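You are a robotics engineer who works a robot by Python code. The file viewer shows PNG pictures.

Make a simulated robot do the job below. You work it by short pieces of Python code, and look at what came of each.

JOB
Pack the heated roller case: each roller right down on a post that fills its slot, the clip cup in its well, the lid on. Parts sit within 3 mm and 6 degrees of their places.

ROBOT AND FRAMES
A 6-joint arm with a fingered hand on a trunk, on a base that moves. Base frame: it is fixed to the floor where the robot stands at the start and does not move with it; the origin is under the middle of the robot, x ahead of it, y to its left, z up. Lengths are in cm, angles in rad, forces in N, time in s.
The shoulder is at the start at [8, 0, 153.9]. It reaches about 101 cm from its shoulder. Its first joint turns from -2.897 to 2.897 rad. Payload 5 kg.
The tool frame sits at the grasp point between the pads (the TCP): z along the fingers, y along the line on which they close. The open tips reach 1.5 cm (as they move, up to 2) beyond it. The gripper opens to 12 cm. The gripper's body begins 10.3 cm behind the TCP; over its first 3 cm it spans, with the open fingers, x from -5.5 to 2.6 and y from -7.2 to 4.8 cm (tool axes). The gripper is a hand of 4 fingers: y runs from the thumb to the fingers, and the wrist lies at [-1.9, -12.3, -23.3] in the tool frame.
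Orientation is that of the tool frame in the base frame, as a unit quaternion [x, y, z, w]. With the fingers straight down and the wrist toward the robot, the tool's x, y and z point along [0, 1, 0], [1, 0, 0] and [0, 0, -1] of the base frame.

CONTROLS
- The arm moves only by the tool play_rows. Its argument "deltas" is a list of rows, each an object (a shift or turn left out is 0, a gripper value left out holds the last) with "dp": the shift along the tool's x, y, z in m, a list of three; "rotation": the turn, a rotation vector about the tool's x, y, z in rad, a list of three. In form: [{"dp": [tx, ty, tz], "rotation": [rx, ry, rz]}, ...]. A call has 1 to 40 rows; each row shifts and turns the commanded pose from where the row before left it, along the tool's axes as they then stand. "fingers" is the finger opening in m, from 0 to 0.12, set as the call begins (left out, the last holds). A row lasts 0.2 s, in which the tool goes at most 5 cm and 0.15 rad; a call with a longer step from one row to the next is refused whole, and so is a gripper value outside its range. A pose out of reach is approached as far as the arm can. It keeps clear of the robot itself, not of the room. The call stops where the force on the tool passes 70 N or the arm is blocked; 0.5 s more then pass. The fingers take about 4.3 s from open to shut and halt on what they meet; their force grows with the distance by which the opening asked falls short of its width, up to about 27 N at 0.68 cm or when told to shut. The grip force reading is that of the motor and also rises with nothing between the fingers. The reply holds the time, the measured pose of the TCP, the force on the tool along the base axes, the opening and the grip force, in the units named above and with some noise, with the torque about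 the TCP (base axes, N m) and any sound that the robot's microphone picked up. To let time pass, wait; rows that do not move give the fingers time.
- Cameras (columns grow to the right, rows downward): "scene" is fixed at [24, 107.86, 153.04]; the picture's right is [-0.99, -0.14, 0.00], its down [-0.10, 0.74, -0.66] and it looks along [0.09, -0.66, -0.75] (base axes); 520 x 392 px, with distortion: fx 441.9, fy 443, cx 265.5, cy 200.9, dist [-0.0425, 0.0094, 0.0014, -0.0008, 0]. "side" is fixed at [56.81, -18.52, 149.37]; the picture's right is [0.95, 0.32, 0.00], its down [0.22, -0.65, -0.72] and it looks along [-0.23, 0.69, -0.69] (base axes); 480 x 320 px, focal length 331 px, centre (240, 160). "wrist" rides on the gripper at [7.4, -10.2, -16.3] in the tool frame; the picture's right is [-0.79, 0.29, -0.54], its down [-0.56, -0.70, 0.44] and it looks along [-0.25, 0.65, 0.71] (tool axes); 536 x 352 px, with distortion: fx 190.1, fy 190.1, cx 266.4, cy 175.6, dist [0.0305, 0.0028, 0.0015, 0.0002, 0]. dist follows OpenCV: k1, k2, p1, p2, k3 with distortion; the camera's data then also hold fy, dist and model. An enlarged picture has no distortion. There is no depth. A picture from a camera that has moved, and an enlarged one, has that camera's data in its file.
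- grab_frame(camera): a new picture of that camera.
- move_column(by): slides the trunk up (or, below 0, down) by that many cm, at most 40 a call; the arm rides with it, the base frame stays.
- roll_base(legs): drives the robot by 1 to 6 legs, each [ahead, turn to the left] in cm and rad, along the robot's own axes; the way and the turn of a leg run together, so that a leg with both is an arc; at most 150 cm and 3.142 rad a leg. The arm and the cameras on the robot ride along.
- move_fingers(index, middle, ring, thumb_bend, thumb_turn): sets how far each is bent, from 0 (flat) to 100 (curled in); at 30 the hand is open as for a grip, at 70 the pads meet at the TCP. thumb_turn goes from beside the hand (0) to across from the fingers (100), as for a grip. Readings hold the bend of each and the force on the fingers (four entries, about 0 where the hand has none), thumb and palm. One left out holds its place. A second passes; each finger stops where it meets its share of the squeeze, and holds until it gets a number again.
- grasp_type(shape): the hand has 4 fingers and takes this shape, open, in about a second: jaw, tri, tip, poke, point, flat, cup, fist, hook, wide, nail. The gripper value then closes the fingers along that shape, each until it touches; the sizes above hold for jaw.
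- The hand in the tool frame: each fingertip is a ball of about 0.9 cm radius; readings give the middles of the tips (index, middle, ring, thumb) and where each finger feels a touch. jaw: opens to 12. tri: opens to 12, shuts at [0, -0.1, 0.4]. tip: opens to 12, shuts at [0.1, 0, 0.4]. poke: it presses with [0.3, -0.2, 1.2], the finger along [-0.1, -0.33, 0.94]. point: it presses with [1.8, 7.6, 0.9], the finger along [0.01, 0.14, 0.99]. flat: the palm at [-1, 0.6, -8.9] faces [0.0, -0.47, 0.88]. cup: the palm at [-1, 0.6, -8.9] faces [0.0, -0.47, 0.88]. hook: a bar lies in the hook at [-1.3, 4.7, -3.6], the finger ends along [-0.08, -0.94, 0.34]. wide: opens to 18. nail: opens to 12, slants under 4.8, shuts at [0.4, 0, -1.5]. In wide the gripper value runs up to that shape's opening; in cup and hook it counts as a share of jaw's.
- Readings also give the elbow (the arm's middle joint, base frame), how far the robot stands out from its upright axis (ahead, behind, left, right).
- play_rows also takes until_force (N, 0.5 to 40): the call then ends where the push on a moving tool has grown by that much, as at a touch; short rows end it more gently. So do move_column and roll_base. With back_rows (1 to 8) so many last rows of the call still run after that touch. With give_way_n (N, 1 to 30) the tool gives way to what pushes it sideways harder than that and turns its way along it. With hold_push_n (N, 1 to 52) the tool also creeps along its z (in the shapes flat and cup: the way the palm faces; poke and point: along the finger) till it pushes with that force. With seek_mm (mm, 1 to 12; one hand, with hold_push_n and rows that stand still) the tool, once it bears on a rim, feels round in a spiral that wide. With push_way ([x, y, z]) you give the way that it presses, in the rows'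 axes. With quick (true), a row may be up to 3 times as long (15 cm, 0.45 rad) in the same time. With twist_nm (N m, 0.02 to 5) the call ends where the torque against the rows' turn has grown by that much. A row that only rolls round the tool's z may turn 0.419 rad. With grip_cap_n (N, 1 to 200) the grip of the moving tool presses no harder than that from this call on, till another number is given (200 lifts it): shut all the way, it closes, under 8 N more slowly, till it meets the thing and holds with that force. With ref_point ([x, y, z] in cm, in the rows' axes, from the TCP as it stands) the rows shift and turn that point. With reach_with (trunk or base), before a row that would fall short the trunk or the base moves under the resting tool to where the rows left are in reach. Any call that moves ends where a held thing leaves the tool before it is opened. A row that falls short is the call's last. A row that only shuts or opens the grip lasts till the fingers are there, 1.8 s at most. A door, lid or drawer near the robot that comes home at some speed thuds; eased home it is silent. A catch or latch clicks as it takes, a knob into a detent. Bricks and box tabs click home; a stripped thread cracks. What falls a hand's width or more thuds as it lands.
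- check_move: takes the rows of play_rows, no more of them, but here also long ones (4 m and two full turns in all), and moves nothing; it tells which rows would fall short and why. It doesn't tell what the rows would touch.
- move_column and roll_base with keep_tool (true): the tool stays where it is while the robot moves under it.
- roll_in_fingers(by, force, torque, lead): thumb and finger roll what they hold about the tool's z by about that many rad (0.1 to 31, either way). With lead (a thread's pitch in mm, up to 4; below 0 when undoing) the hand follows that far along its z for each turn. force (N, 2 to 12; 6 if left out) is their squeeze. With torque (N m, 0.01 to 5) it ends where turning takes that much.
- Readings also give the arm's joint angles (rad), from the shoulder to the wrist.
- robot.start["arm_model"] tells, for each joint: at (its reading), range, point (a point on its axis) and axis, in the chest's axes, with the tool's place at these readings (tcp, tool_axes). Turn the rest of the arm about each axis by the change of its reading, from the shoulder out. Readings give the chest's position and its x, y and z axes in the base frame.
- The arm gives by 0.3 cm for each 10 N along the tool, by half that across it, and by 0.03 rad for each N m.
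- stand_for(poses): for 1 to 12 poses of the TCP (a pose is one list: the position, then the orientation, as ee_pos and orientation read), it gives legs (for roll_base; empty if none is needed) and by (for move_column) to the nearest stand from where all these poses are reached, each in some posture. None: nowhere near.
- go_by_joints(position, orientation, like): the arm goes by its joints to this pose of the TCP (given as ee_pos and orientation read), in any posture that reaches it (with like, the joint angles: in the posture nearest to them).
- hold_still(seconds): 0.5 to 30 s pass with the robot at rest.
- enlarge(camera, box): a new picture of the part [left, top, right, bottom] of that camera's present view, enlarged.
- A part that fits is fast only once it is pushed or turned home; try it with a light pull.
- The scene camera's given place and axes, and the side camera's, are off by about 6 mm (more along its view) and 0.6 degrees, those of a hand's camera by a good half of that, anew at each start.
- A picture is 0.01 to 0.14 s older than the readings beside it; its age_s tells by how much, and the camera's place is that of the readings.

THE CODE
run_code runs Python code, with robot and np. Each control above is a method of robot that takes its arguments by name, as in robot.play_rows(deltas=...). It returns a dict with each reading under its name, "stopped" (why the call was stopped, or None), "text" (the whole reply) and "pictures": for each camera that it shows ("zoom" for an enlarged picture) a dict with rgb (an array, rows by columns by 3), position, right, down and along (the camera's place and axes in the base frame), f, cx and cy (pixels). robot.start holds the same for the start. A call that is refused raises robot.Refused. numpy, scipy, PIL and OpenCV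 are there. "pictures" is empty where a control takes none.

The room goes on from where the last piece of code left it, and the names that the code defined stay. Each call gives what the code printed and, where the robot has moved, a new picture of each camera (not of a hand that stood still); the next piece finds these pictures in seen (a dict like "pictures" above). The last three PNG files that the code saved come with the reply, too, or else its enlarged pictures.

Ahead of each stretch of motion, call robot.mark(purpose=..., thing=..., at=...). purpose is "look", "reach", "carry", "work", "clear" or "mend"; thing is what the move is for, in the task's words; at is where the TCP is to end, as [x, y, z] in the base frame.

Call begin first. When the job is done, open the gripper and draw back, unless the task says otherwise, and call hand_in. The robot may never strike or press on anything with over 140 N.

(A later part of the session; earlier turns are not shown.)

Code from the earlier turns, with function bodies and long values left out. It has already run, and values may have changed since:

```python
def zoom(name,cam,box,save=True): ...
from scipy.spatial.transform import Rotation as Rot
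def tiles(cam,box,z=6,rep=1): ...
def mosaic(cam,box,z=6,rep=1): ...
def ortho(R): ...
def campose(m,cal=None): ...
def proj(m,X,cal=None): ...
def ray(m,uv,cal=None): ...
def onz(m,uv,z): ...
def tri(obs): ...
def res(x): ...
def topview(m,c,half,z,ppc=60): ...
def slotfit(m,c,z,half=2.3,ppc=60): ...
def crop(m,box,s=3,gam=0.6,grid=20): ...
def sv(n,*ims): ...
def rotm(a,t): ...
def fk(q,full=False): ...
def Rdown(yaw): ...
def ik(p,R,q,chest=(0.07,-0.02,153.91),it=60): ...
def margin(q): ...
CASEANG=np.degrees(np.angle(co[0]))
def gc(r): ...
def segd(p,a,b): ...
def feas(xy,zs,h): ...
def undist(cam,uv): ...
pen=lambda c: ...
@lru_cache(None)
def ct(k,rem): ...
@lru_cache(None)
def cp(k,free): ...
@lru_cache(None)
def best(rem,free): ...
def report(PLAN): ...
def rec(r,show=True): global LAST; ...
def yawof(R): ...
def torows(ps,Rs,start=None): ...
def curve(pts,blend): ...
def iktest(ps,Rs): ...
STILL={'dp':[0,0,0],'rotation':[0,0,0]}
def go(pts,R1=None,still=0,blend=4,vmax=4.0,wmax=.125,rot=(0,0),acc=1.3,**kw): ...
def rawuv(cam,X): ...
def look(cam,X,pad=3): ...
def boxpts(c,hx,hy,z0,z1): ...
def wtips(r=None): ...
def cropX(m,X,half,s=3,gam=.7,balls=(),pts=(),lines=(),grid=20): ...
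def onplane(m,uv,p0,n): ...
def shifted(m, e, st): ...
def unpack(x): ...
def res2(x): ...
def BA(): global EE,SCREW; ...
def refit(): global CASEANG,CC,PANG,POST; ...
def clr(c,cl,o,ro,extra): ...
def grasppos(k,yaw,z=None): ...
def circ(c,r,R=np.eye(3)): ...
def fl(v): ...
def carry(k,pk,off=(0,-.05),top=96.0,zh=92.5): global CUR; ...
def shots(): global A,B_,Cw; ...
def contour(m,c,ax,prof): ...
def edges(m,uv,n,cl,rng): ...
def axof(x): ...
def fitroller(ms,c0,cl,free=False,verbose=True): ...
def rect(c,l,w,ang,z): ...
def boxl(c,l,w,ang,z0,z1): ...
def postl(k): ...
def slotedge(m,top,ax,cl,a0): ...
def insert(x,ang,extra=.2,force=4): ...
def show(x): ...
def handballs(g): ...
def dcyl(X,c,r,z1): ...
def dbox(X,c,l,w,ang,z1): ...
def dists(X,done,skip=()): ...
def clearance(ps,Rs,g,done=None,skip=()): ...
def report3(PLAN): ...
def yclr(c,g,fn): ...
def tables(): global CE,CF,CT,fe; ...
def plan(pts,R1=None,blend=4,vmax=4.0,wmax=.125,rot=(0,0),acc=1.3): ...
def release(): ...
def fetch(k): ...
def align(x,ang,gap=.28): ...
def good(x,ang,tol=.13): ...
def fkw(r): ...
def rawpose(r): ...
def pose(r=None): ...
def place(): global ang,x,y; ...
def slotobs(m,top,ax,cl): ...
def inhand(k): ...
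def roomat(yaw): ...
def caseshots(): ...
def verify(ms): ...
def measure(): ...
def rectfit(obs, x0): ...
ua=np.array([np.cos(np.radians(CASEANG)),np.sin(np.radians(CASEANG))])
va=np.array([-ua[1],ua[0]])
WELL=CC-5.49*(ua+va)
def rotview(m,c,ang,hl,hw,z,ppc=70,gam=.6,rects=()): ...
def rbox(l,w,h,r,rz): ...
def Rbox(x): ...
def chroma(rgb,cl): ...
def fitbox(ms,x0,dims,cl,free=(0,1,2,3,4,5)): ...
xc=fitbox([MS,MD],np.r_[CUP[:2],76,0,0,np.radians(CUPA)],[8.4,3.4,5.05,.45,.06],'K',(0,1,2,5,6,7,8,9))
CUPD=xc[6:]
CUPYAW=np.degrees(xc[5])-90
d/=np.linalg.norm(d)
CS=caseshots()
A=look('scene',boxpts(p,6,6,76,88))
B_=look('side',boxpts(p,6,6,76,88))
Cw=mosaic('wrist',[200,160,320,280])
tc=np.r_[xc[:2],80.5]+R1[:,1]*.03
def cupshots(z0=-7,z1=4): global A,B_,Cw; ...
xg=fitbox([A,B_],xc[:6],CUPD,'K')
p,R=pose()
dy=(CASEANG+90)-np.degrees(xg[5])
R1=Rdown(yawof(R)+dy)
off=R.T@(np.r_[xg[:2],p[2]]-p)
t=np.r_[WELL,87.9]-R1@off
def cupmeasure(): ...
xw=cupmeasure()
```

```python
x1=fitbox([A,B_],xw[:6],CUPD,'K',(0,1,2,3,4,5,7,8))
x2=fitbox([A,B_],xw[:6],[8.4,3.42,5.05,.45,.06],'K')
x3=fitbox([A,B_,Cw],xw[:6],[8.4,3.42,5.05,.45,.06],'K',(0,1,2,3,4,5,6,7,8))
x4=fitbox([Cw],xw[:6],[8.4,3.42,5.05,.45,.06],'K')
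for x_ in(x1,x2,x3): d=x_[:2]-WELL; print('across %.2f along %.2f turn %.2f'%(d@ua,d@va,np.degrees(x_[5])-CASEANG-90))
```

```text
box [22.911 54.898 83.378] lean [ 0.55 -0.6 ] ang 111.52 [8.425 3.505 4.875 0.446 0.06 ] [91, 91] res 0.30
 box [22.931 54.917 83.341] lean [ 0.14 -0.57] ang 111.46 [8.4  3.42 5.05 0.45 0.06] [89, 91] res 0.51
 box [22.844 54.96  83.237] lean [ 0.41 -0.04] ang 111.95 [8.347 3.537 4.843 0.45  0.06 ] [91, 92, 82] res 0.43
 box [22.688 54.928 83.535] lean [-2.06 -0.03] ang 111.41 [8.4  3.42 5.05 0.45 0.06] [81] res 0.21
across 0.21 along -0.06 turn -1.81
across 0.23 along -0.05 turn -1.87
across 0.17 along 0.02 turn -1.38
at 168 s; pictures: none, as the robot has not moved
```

```python
p,R=pose(); D=Rot.from_rotvec([0,0,np.radians(1.8)]).as_matrix(); R1=D@R
p1=np.r_[WELL,83.0]+D@(p-x1[:3]); print(p1-p)
rv=Rot.from_matrix(R.T@R1).as_rotvec()
rec(robot.play_rows(deltas=torows([p+(p1-p)*a for a in(.6,1)],[R@Rot.from_rotvec(rv*a).as_matrix() for a in(.6,1)])))
xw=cupmeasure()
```

```text
[-0.215 -0.025 -0.378]
t 168.4 stop None p [22.768 55.059 87.504] yaw 23.26 tilt [ 0.13 -0.22] F [0.3, 0.0, -1.0] T [0.0, -0.02, -0.05] gap 2.94 gf 10.0 ff [9.2, 0.0, 0.0, 0.1, 9.2, 0.0] 
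   tips [[0.12, 2.41, 0.57], [-1.07, -0.19, -7.0], [-3.32, -0.39, -7.79], [0.01, -2.42, 0.41]] q [-1.485, 0.279, 0.0, 1.581, -0.562, -1.527, 1.005] chest [0.02, 0.1, 142.87]
   >> touch: [[0.07, 1.66, 0.49], -, -, [0.14, -1.72, 0.38]]
   >> joints allow a turn about the tool's z of: [1.222, -3.316]
 box [22.772 54.989 83.11 ] lean [ 0.3 -1.2] ang 113.04 [8.425 3.487 4.859 0.446 0.06 ] [72, 85] res 0.28
 box [22.771 54.992 83.111] lean [ 0.32 -1.24] ang 113.03 [8.425 3.487 4.859 0.446 0.06 ] [72, 85] res 0.28
 off well across 0.11 along 0.08 turn -0.31
at 168 s; pictures: scene, wrist, side, a.png
```

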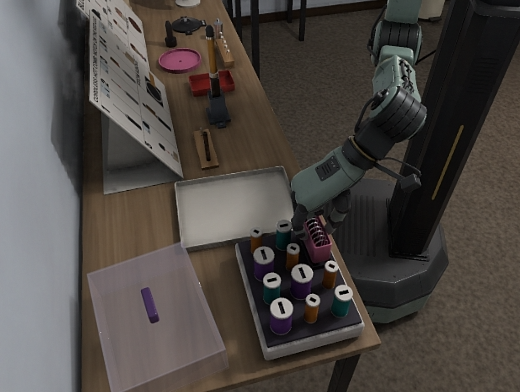

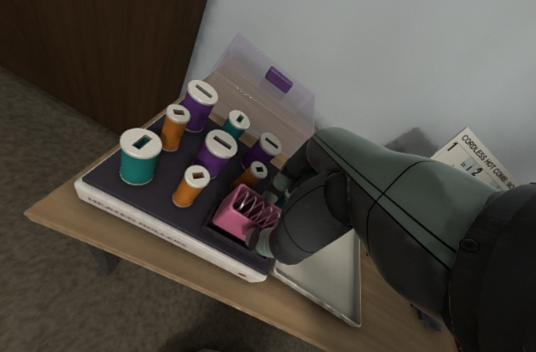

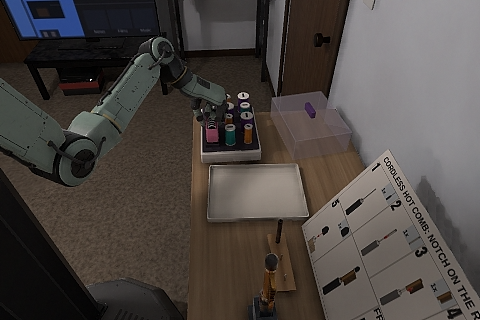

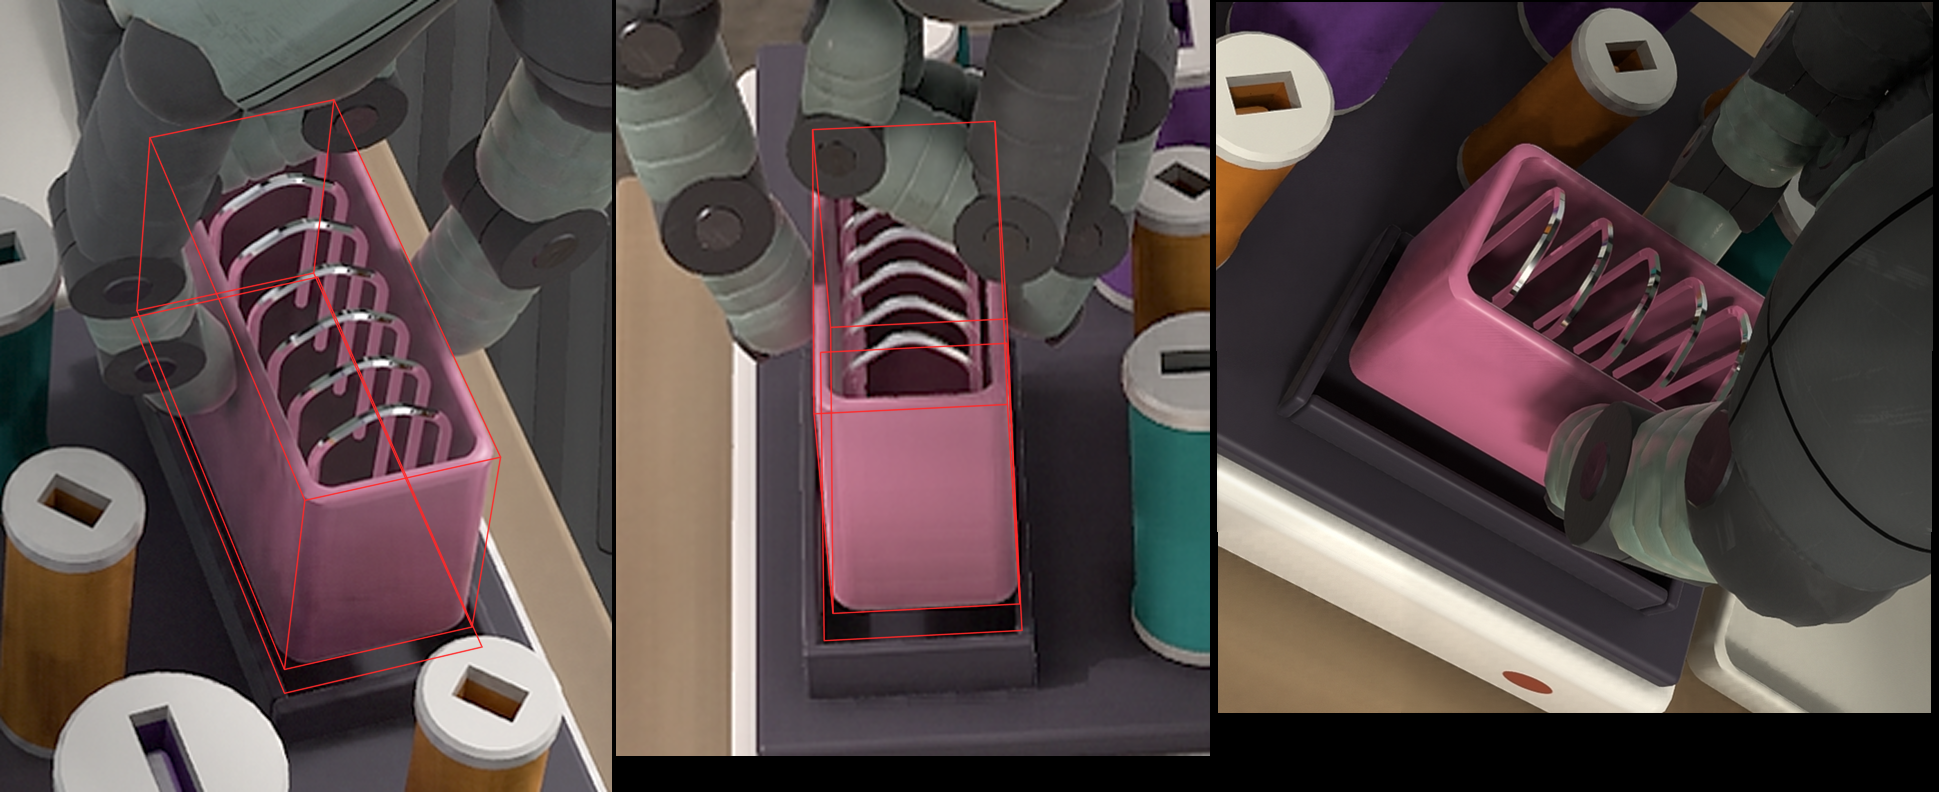

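```python
p,R=pose(); R1=Rot.from_rotvec([0,0,np.radians(.25)]).as_matrix()@R; c=np.r_[-.11*ua-.04*va,0]
dz=[.05,.15,.35,.6,.95,1.3,1.6,1.82]
rec(robot.play_rows(deltas=torows([p+c-[0,0,z] for z in dz],[R1]*len(dz)),until_force=4))
xw=cupmeasure()
```

```text
t 170.4 stop stopped in row 8: the force on the tool changed by as much as was asked; the commanded pose now lies on the row's line, as far along as the tool got p [22.598 55.018 86.304] yaw 23.67 tilt [ 0.1  -0.06] F [-0.3, 0.4, 1.1] T [-0.01, -0.04, 0.03] gap 2.94 gf 9.5 ff [9.7, 0.1, 0.0, 0.0, 9.5, 0.1] 
   tips [[0.12, 2.41, 0.57], [-1.07, -0.19, -7.0], [-3.32, -0.39, -7.79], [0.06, -2.43, 0.39]] q [-1.487, 0.271, 0.0, 1.557, -0.56, -1.497, 1.016] chest [-0.01, 0.08, 142.87]
   >> touch: [[0.08, 1.82, 0.5], -, -, [0.08, -1.72, 0.4]]
   >> joints allow a turn about the tool's z of: [1.745, -3.142]
   >> stopped in row 8: the force on the tool changed by as much as was asked; the commanded pose now lies on the row's line, as far along as the tool got
 box [23.03  54.689 82.033] lean [-6.4   3.71] ang 113.91 [8.425 3.487 4.859 0.446 0.06 ] [73, 81] res 0.83
 box [23.029 54.694 82.033] lean [-6.35  3.6 ] ang 113.82 [8.425 3.487 4.859 0.446 0.06 ] [72, 81] res 0.74
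 off well across 0.23 along -0.29 turn 0.49
at 170 s; pictures: scene, wrist, side, a.png
```

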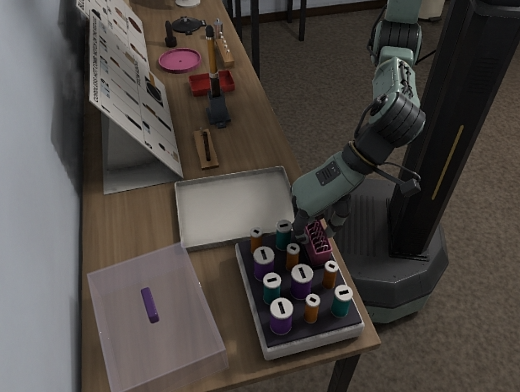

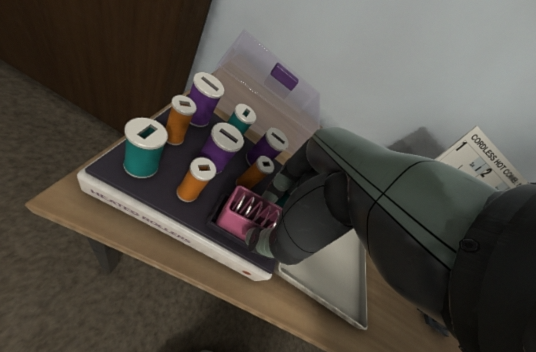

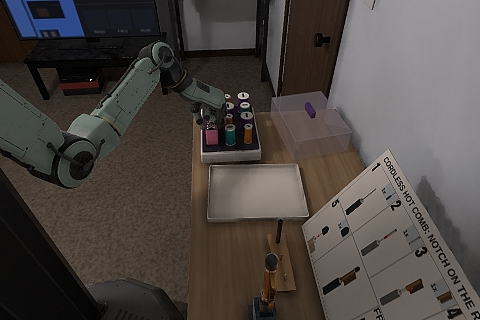

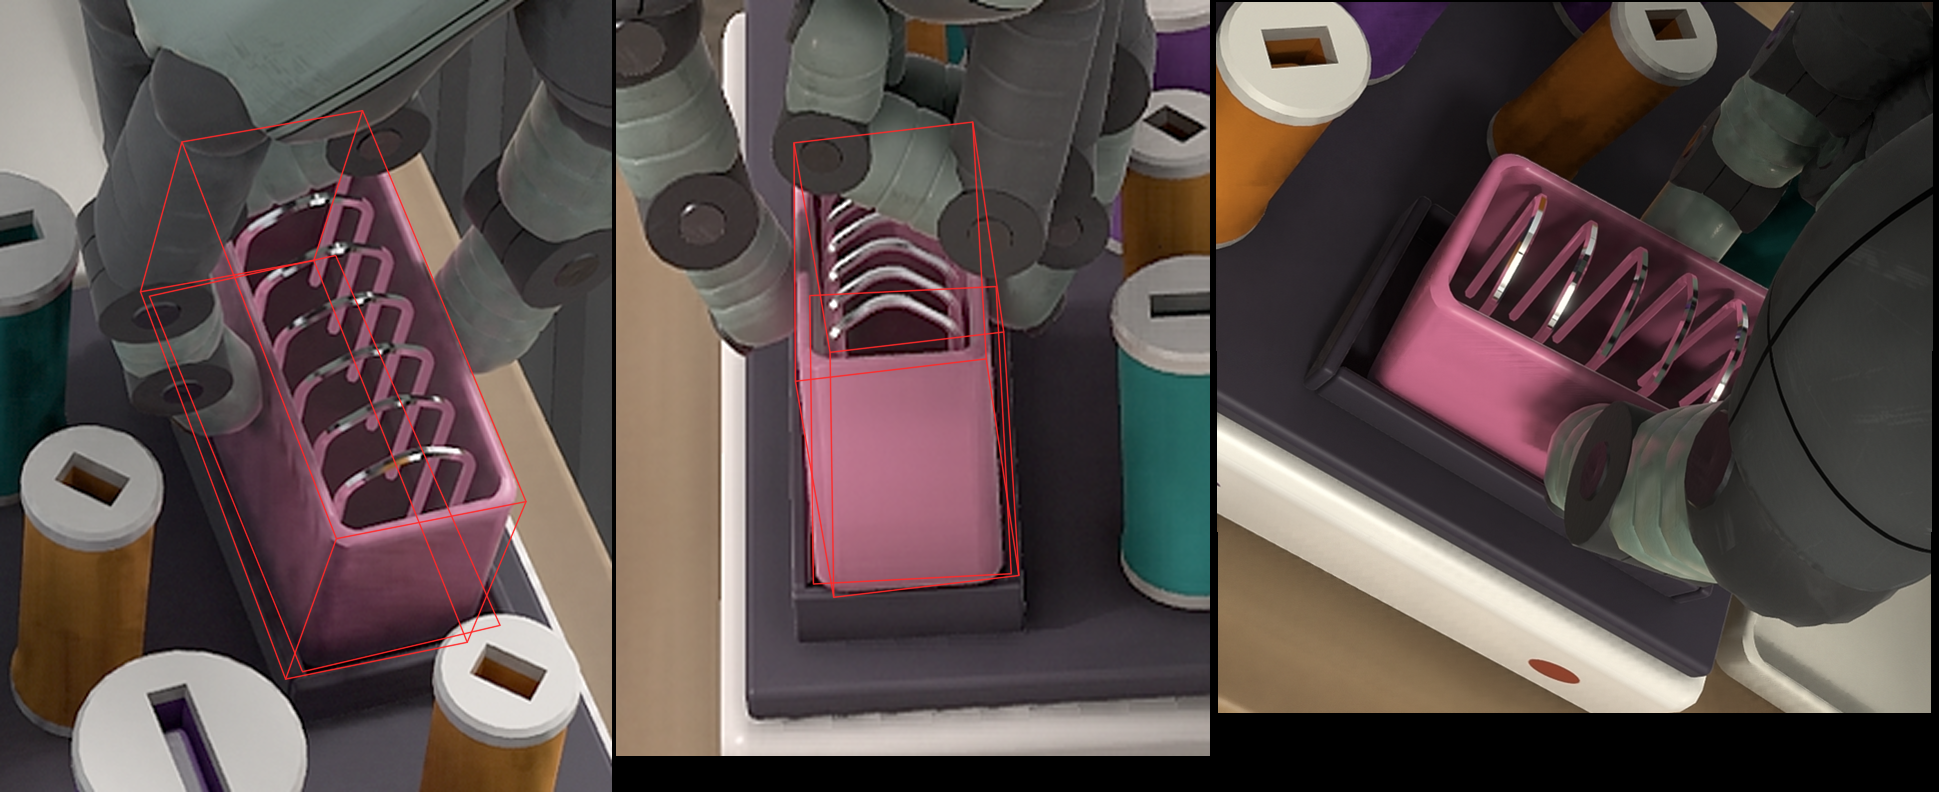

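```python
c=np.r_[WELL,84.5]
sv('a',cropX(A,c,(140,200),3.2),cropX(B_,c,(80,120),5.3)); sv('b',crop(Cw,[50,100,620,660],2,.6,50))
```

```text
at 170 s; pictures: a.png, b.png
```

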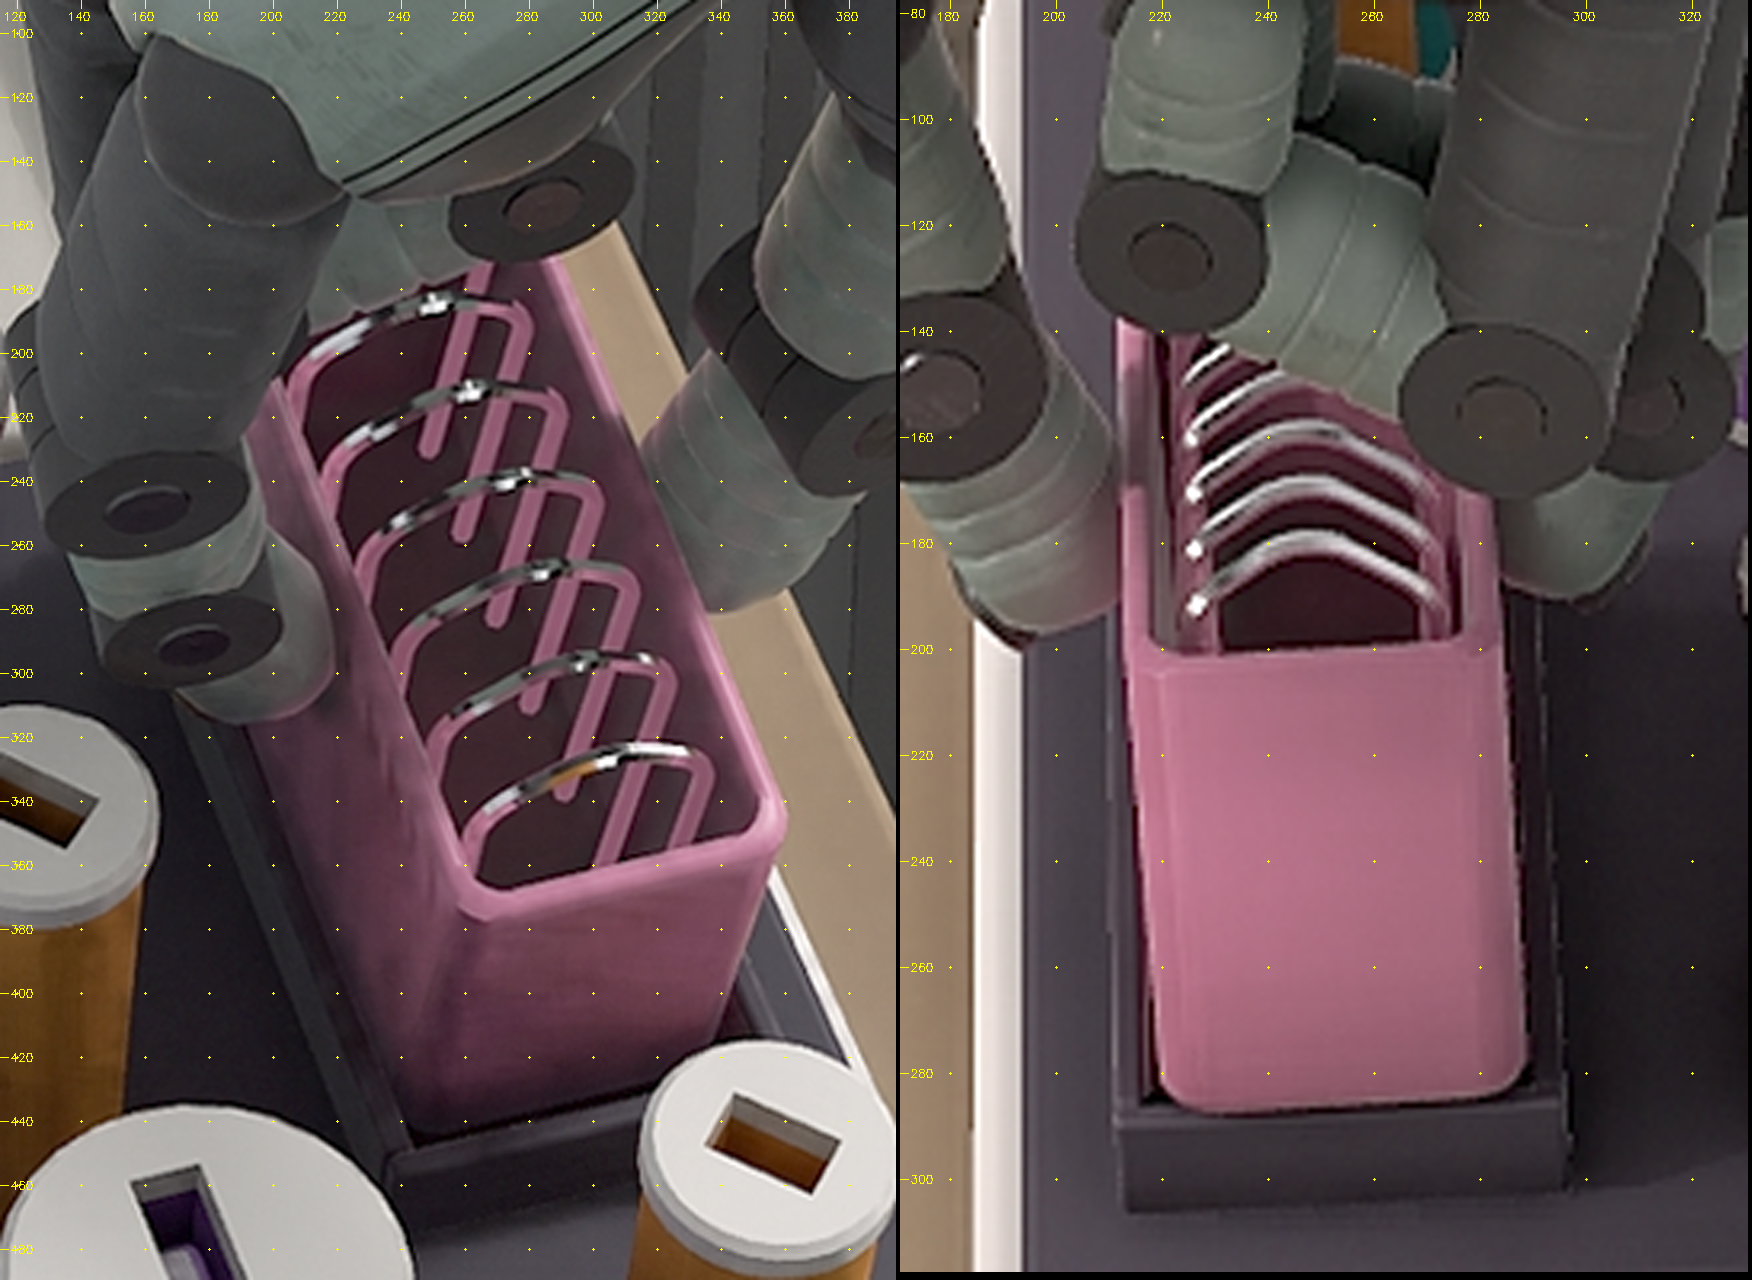

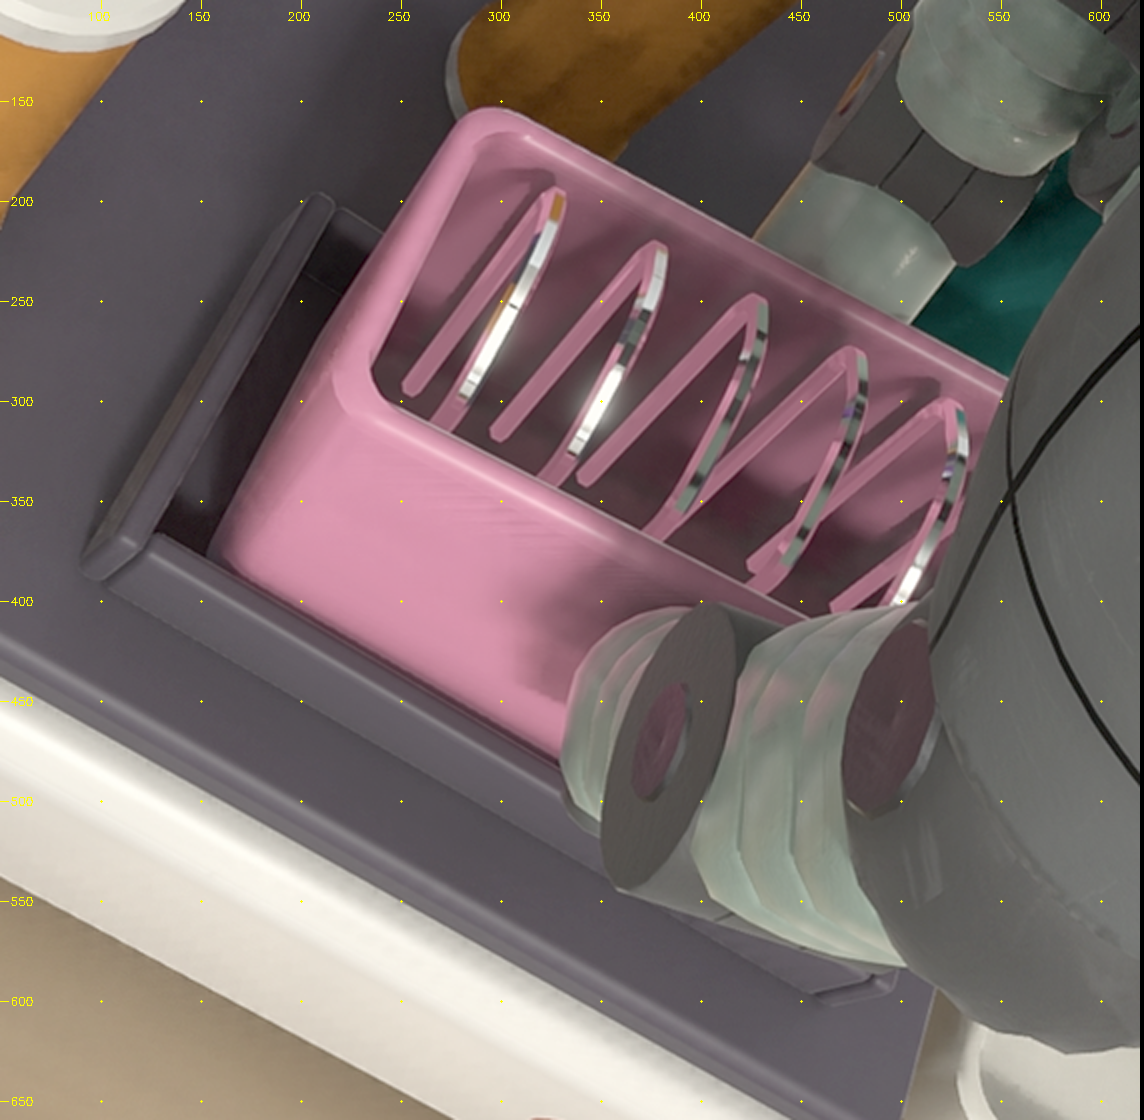

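```python
def wl(X): d=np.asarray(X)[:2]-WELL; return np.array([d@ua,d@va,X[2]]).round(2)
print('TCP',wl(pose()[0]))
print('near bottom edge',wl(onz(B_,np.array([254,286.]),82.55)))
sv('a',np.vstack([rotview(m,WELL,CASEANG+90,5.5,2.5,82.55,ppc=110,gam=.45,rects=[(8.7,3.7)]) for m in(B_,CS[1],CS[0])]))
# rim points, with the bottom held on rim and floor
th=np.radians(8.2)
for nm,m,uv,z in(('far top outer',A,(311,366),81.37+5.05*np.cos(th)),('near top outer',B_,(250,203),82.55+5.05*np.cos(th)),('near top inner',B_,(250,200),82.55+5.05*np.cos(th)),('far top inner',A,(309,358.5),81.4+5.05*np.cos(th))):
    print(nm,wl(onz(m,np.array(uv,float),z)))
```

```text
TCP [-0.03  0.18 86.3 ]
near bottom edge [-0.07 -4.58 82.55]
far top outer [-0.06  4.46 86.37]
near top outer [ 0.02 -4.13 87.55]
near top inner [ 0.03 -3.9  87.55]
far top inner [-0.09  4.2  86.4 ]
at 170 s; pictures: a.png
```

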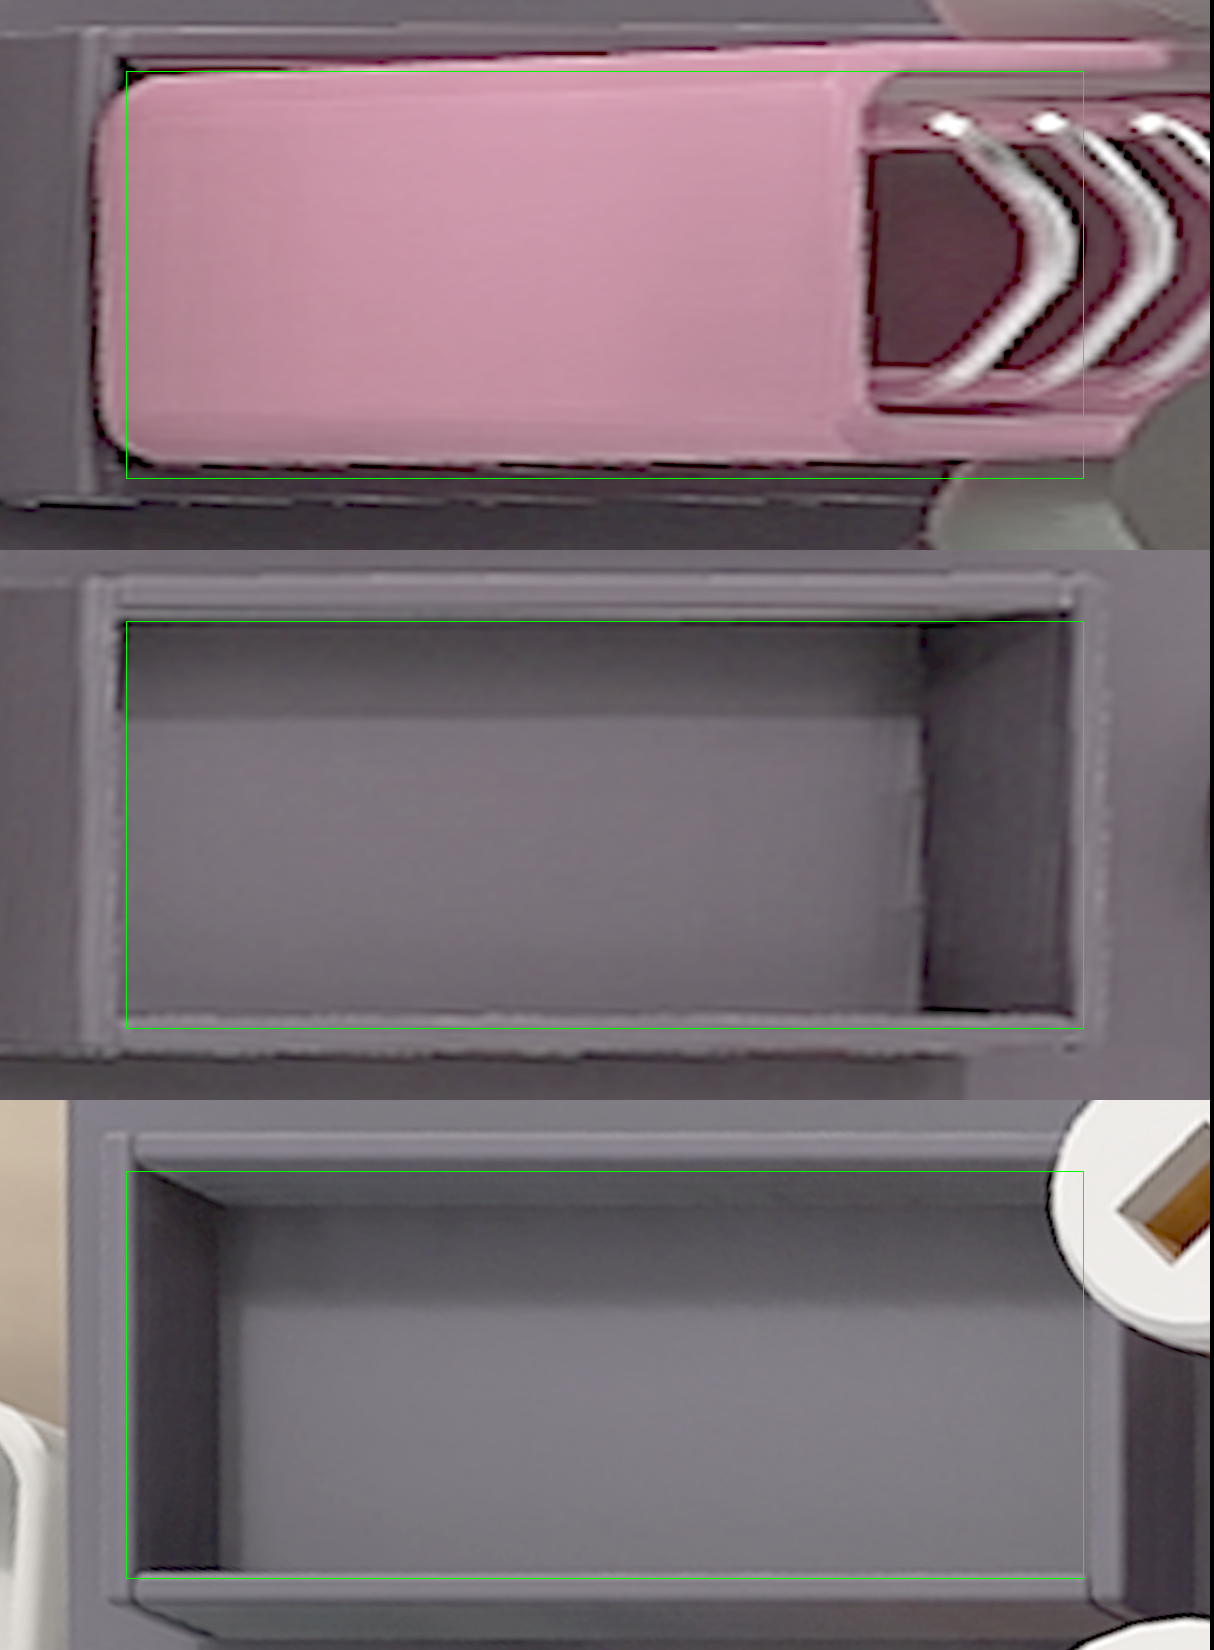

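```python
p,R=pose(); robot.mark(purpose='mend',thing='clip cup',at=fl([WELL[0],WELL[1],85.8]))
v3=np.r_[va,0]
rec(robot.play_rows(deltas=torows([p+.1*v3+[0,0,.1],p+.25*v3+[0,0,.14],p+.37*v3+[0,0,.14]],[R]*3)))
def cupcheck():
    cupshots(); print('TCP',wl(pose()[0]))
    sv('a',np.vstack([rotview(B_,WELL,CASEANG+90,5.5,2.5,82.5,ppc=80,gam=.45,rects=[(8.7,3.7)]),rotview(A,WELL,CASEANG+90,5.5,2.5,86.42,ppc=80,gam=.6,rects=[(8.4,3.4)])]),crop(Cw,[50,100,620,660],1.4,.6,50))
cupcheck()
```

```text
t 171.3 stop None p [22.379 55.268 86.457] yaw 23.67 tilt [ 0.13 -0.22] F [-0.2, 0.0, 0.3] T [-0.04, -0.06, 0.01] gap 2.93 gf 9.3 ff [9.6, 0.0, 0.0, 0.0, 9.6, 0.1] 
   tips [[0.12, 2.41, 0.57], [-1.07, -0.19, -7.0], [-3.32, -0.39, -7.79], [-0.03, -2.44, 0.24]] q [-1.491, 0.278, 0.0, 1.553, -0.562, -1.501, 1.018] chest [0.01, 0.1, 142.87]
   >> touch: [[0.04, 1.82, 0.49], -, -, [0.08, -1.69, 0.43]]
   >> joints allow a turn about the tool's z of: [1.745, -3.142]
TCP [-0.14  0.49 86.46]
at 171 s; pictures: scene, wrist, side, a.png
```

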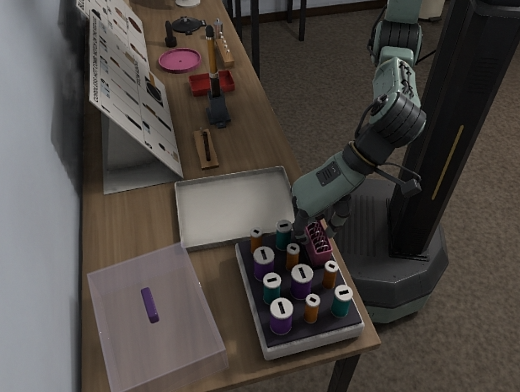

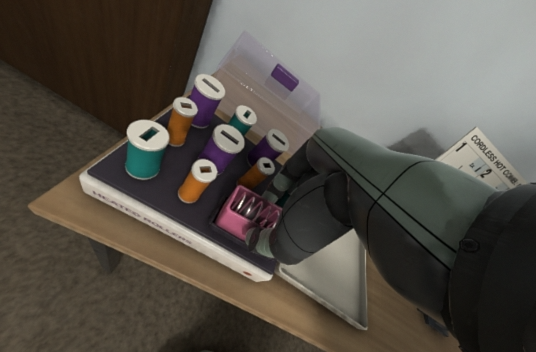

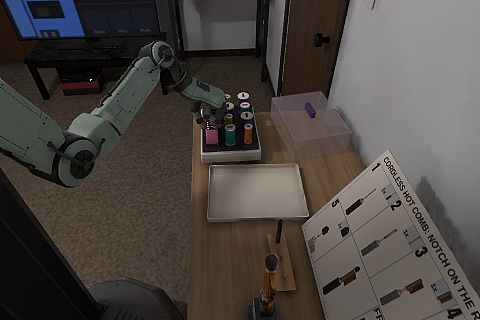

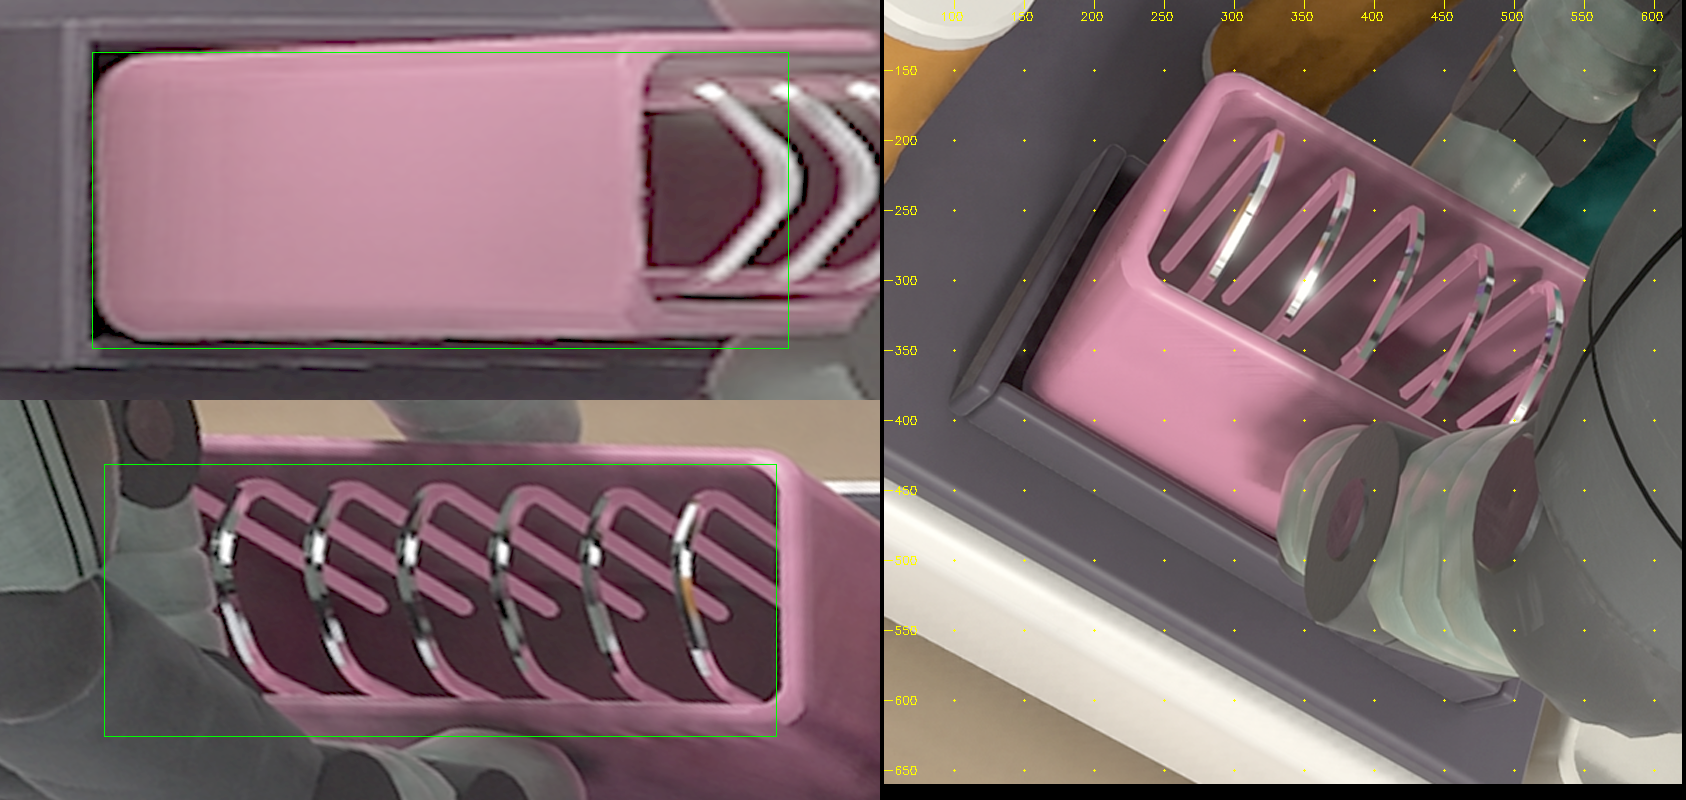

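```python
p,R=pose(); piv=np.r_[WELL-.05*va-.05*ua,82.1]; u3=np.r_[ua,0]
ps=[];Rs=[]
for a,dz in((1,.16),(2.3,.32),(3.8,.48),(5.2,.62),(6.3,.74),(6.3,.86)):
    D=Rot.from_rotvec(u3*np.radians(a)).as_matrix(); ps.append(piv+D@(p-piv)+.05*v3-[0,0,dz]); Rs.append(D@R)
print([wl(q) for q in ps])
rec(robot.play_rows(deltas=torows(ps,Rs),until_force=5))
cupcheck()
```

```text
[array([-0.14,  0.46, 86.31]), array([-0.14,  0.37, 86.15]), array([-0.14,  0.25, 86.  ]), array([-0.14,  0.14, 85.87]), array([-0.14,  0.06, 85.75]), array([-0.14,  0.06, 85.63])]
t 172.7 stop stopped in row 5: the force on the tool changed by as much as was asked; the commanded pose now lies on the row's line, as far along as the tool got p [22.495 55.103 86.258] yaw 23.76 tilt [-1.66  3.95] F [0.5, 0.9, 1.6] T [-0.02, -0.06, 0.01] gap 2.93 gf 9.7 ff [9.9, 0.0, 0.0, 0.1, 9.7, 0.0] 
   tips [[0.12, 2.41, 0.57], [-1.07, -0.19, -7.0], [-3.32, -0.39, -7.79], [0.06, -2.47, 0.27]] q [-1.468, 0.232, 0.0, 1.604, -0.518, -1.442, 1.04] chest [-0.01, 0.07, 142.87]
   >> touch: [[0.03, 1.81, 0.49], -, -, [0.0, -1.64, 0.37]]
   >> joints allow a turn about the tool's z of: [2.094, -3.665]
   >> stopped in row 5: the force on the tool changed by as much as was asked; the commanded pose now lies on the row's line, as far along as the tool got
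TCP [-0.1   0.29 86.26]
at 173 s; pictures: scene, wrist, side, a.png
```

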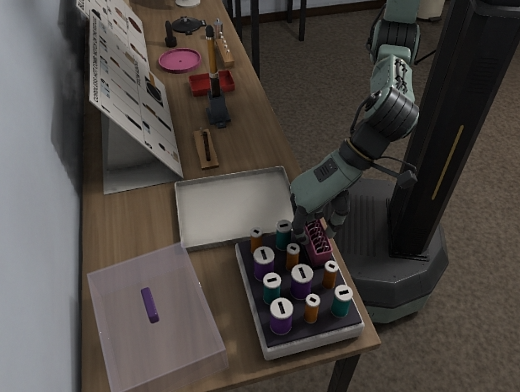

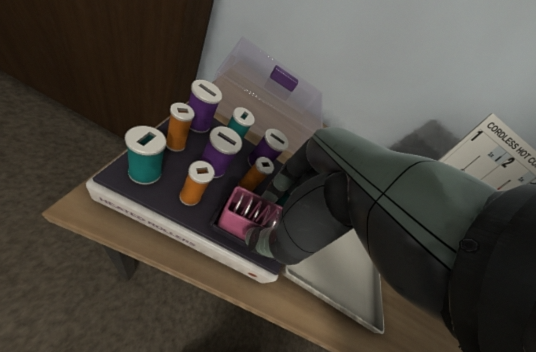

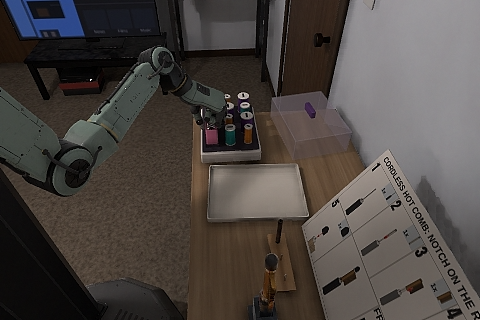

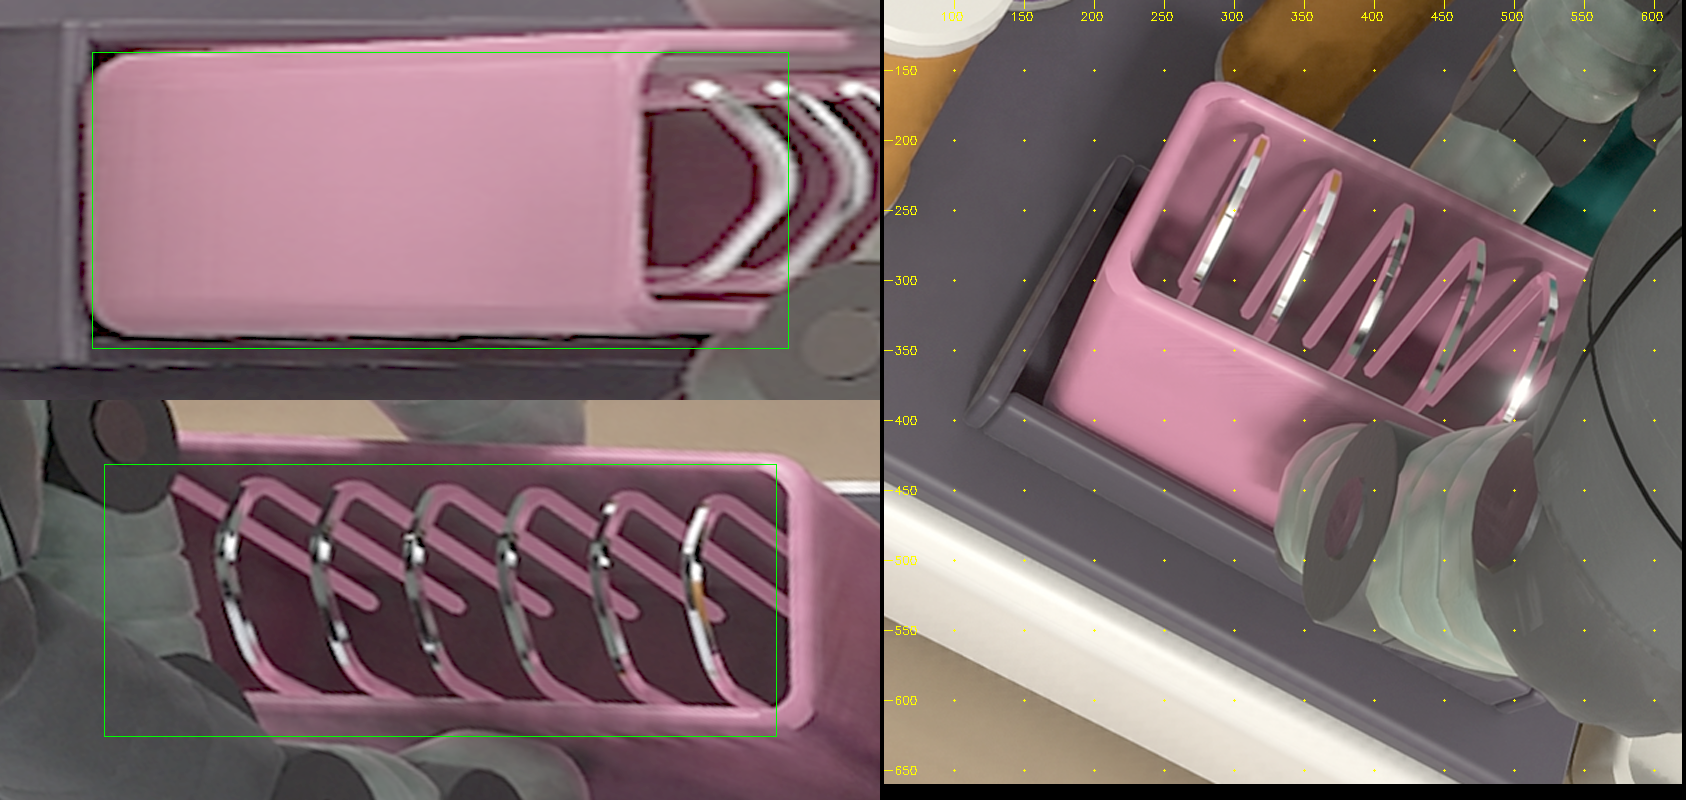

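```python
p,R=pose()
rec(robot.play_rows(deltas=torows([p+.1*v3+[0,0,.08],p+.28*v3+[0,0,.1],p+.44*v3+[0,0,.1]],[R]*3)))
cupcheck()
sv('b',cropX(A,np.r_[WELL+4*va,83.5],(90,90),4.5,.5),cropX(B_,np.r_[WELL-4*va,84.5],(60,70),6,.55))
```

```text
t 173.7 stop None p [22.306 55.536 86.358] yaw 23.76 tilt [-1.89  4.65] F [0.6, -1.3, 0.3] T [-0.03, -0.03, -0.05] gap 2.92 gf 10.0 ff [9.7, 0.0, 0.1, 0.0, 9.5, 0.1] 
   tips [[0.12, 2.41, 0.57], [-1.07, -0.19, -7.0], [-3.32, -0.39, -7.79], [0.06, -2.47, 0.27]] q [-1.473, 0.236, 0.0, 1.599, -0.52, -1.431, 1.052] chest [0.03, 0.07, 142.87]
   >> touch: [[0.11, 1.84, 0.47], -, -, [0.07, -1.65, 0.3]]
   >> joints allow a turn about the tool's z of: [2.094, -3.491]
TCP [-0.1   0.77 86.36]
at 174 s; pictures: scene, wrist, side, a.png, b.png
```

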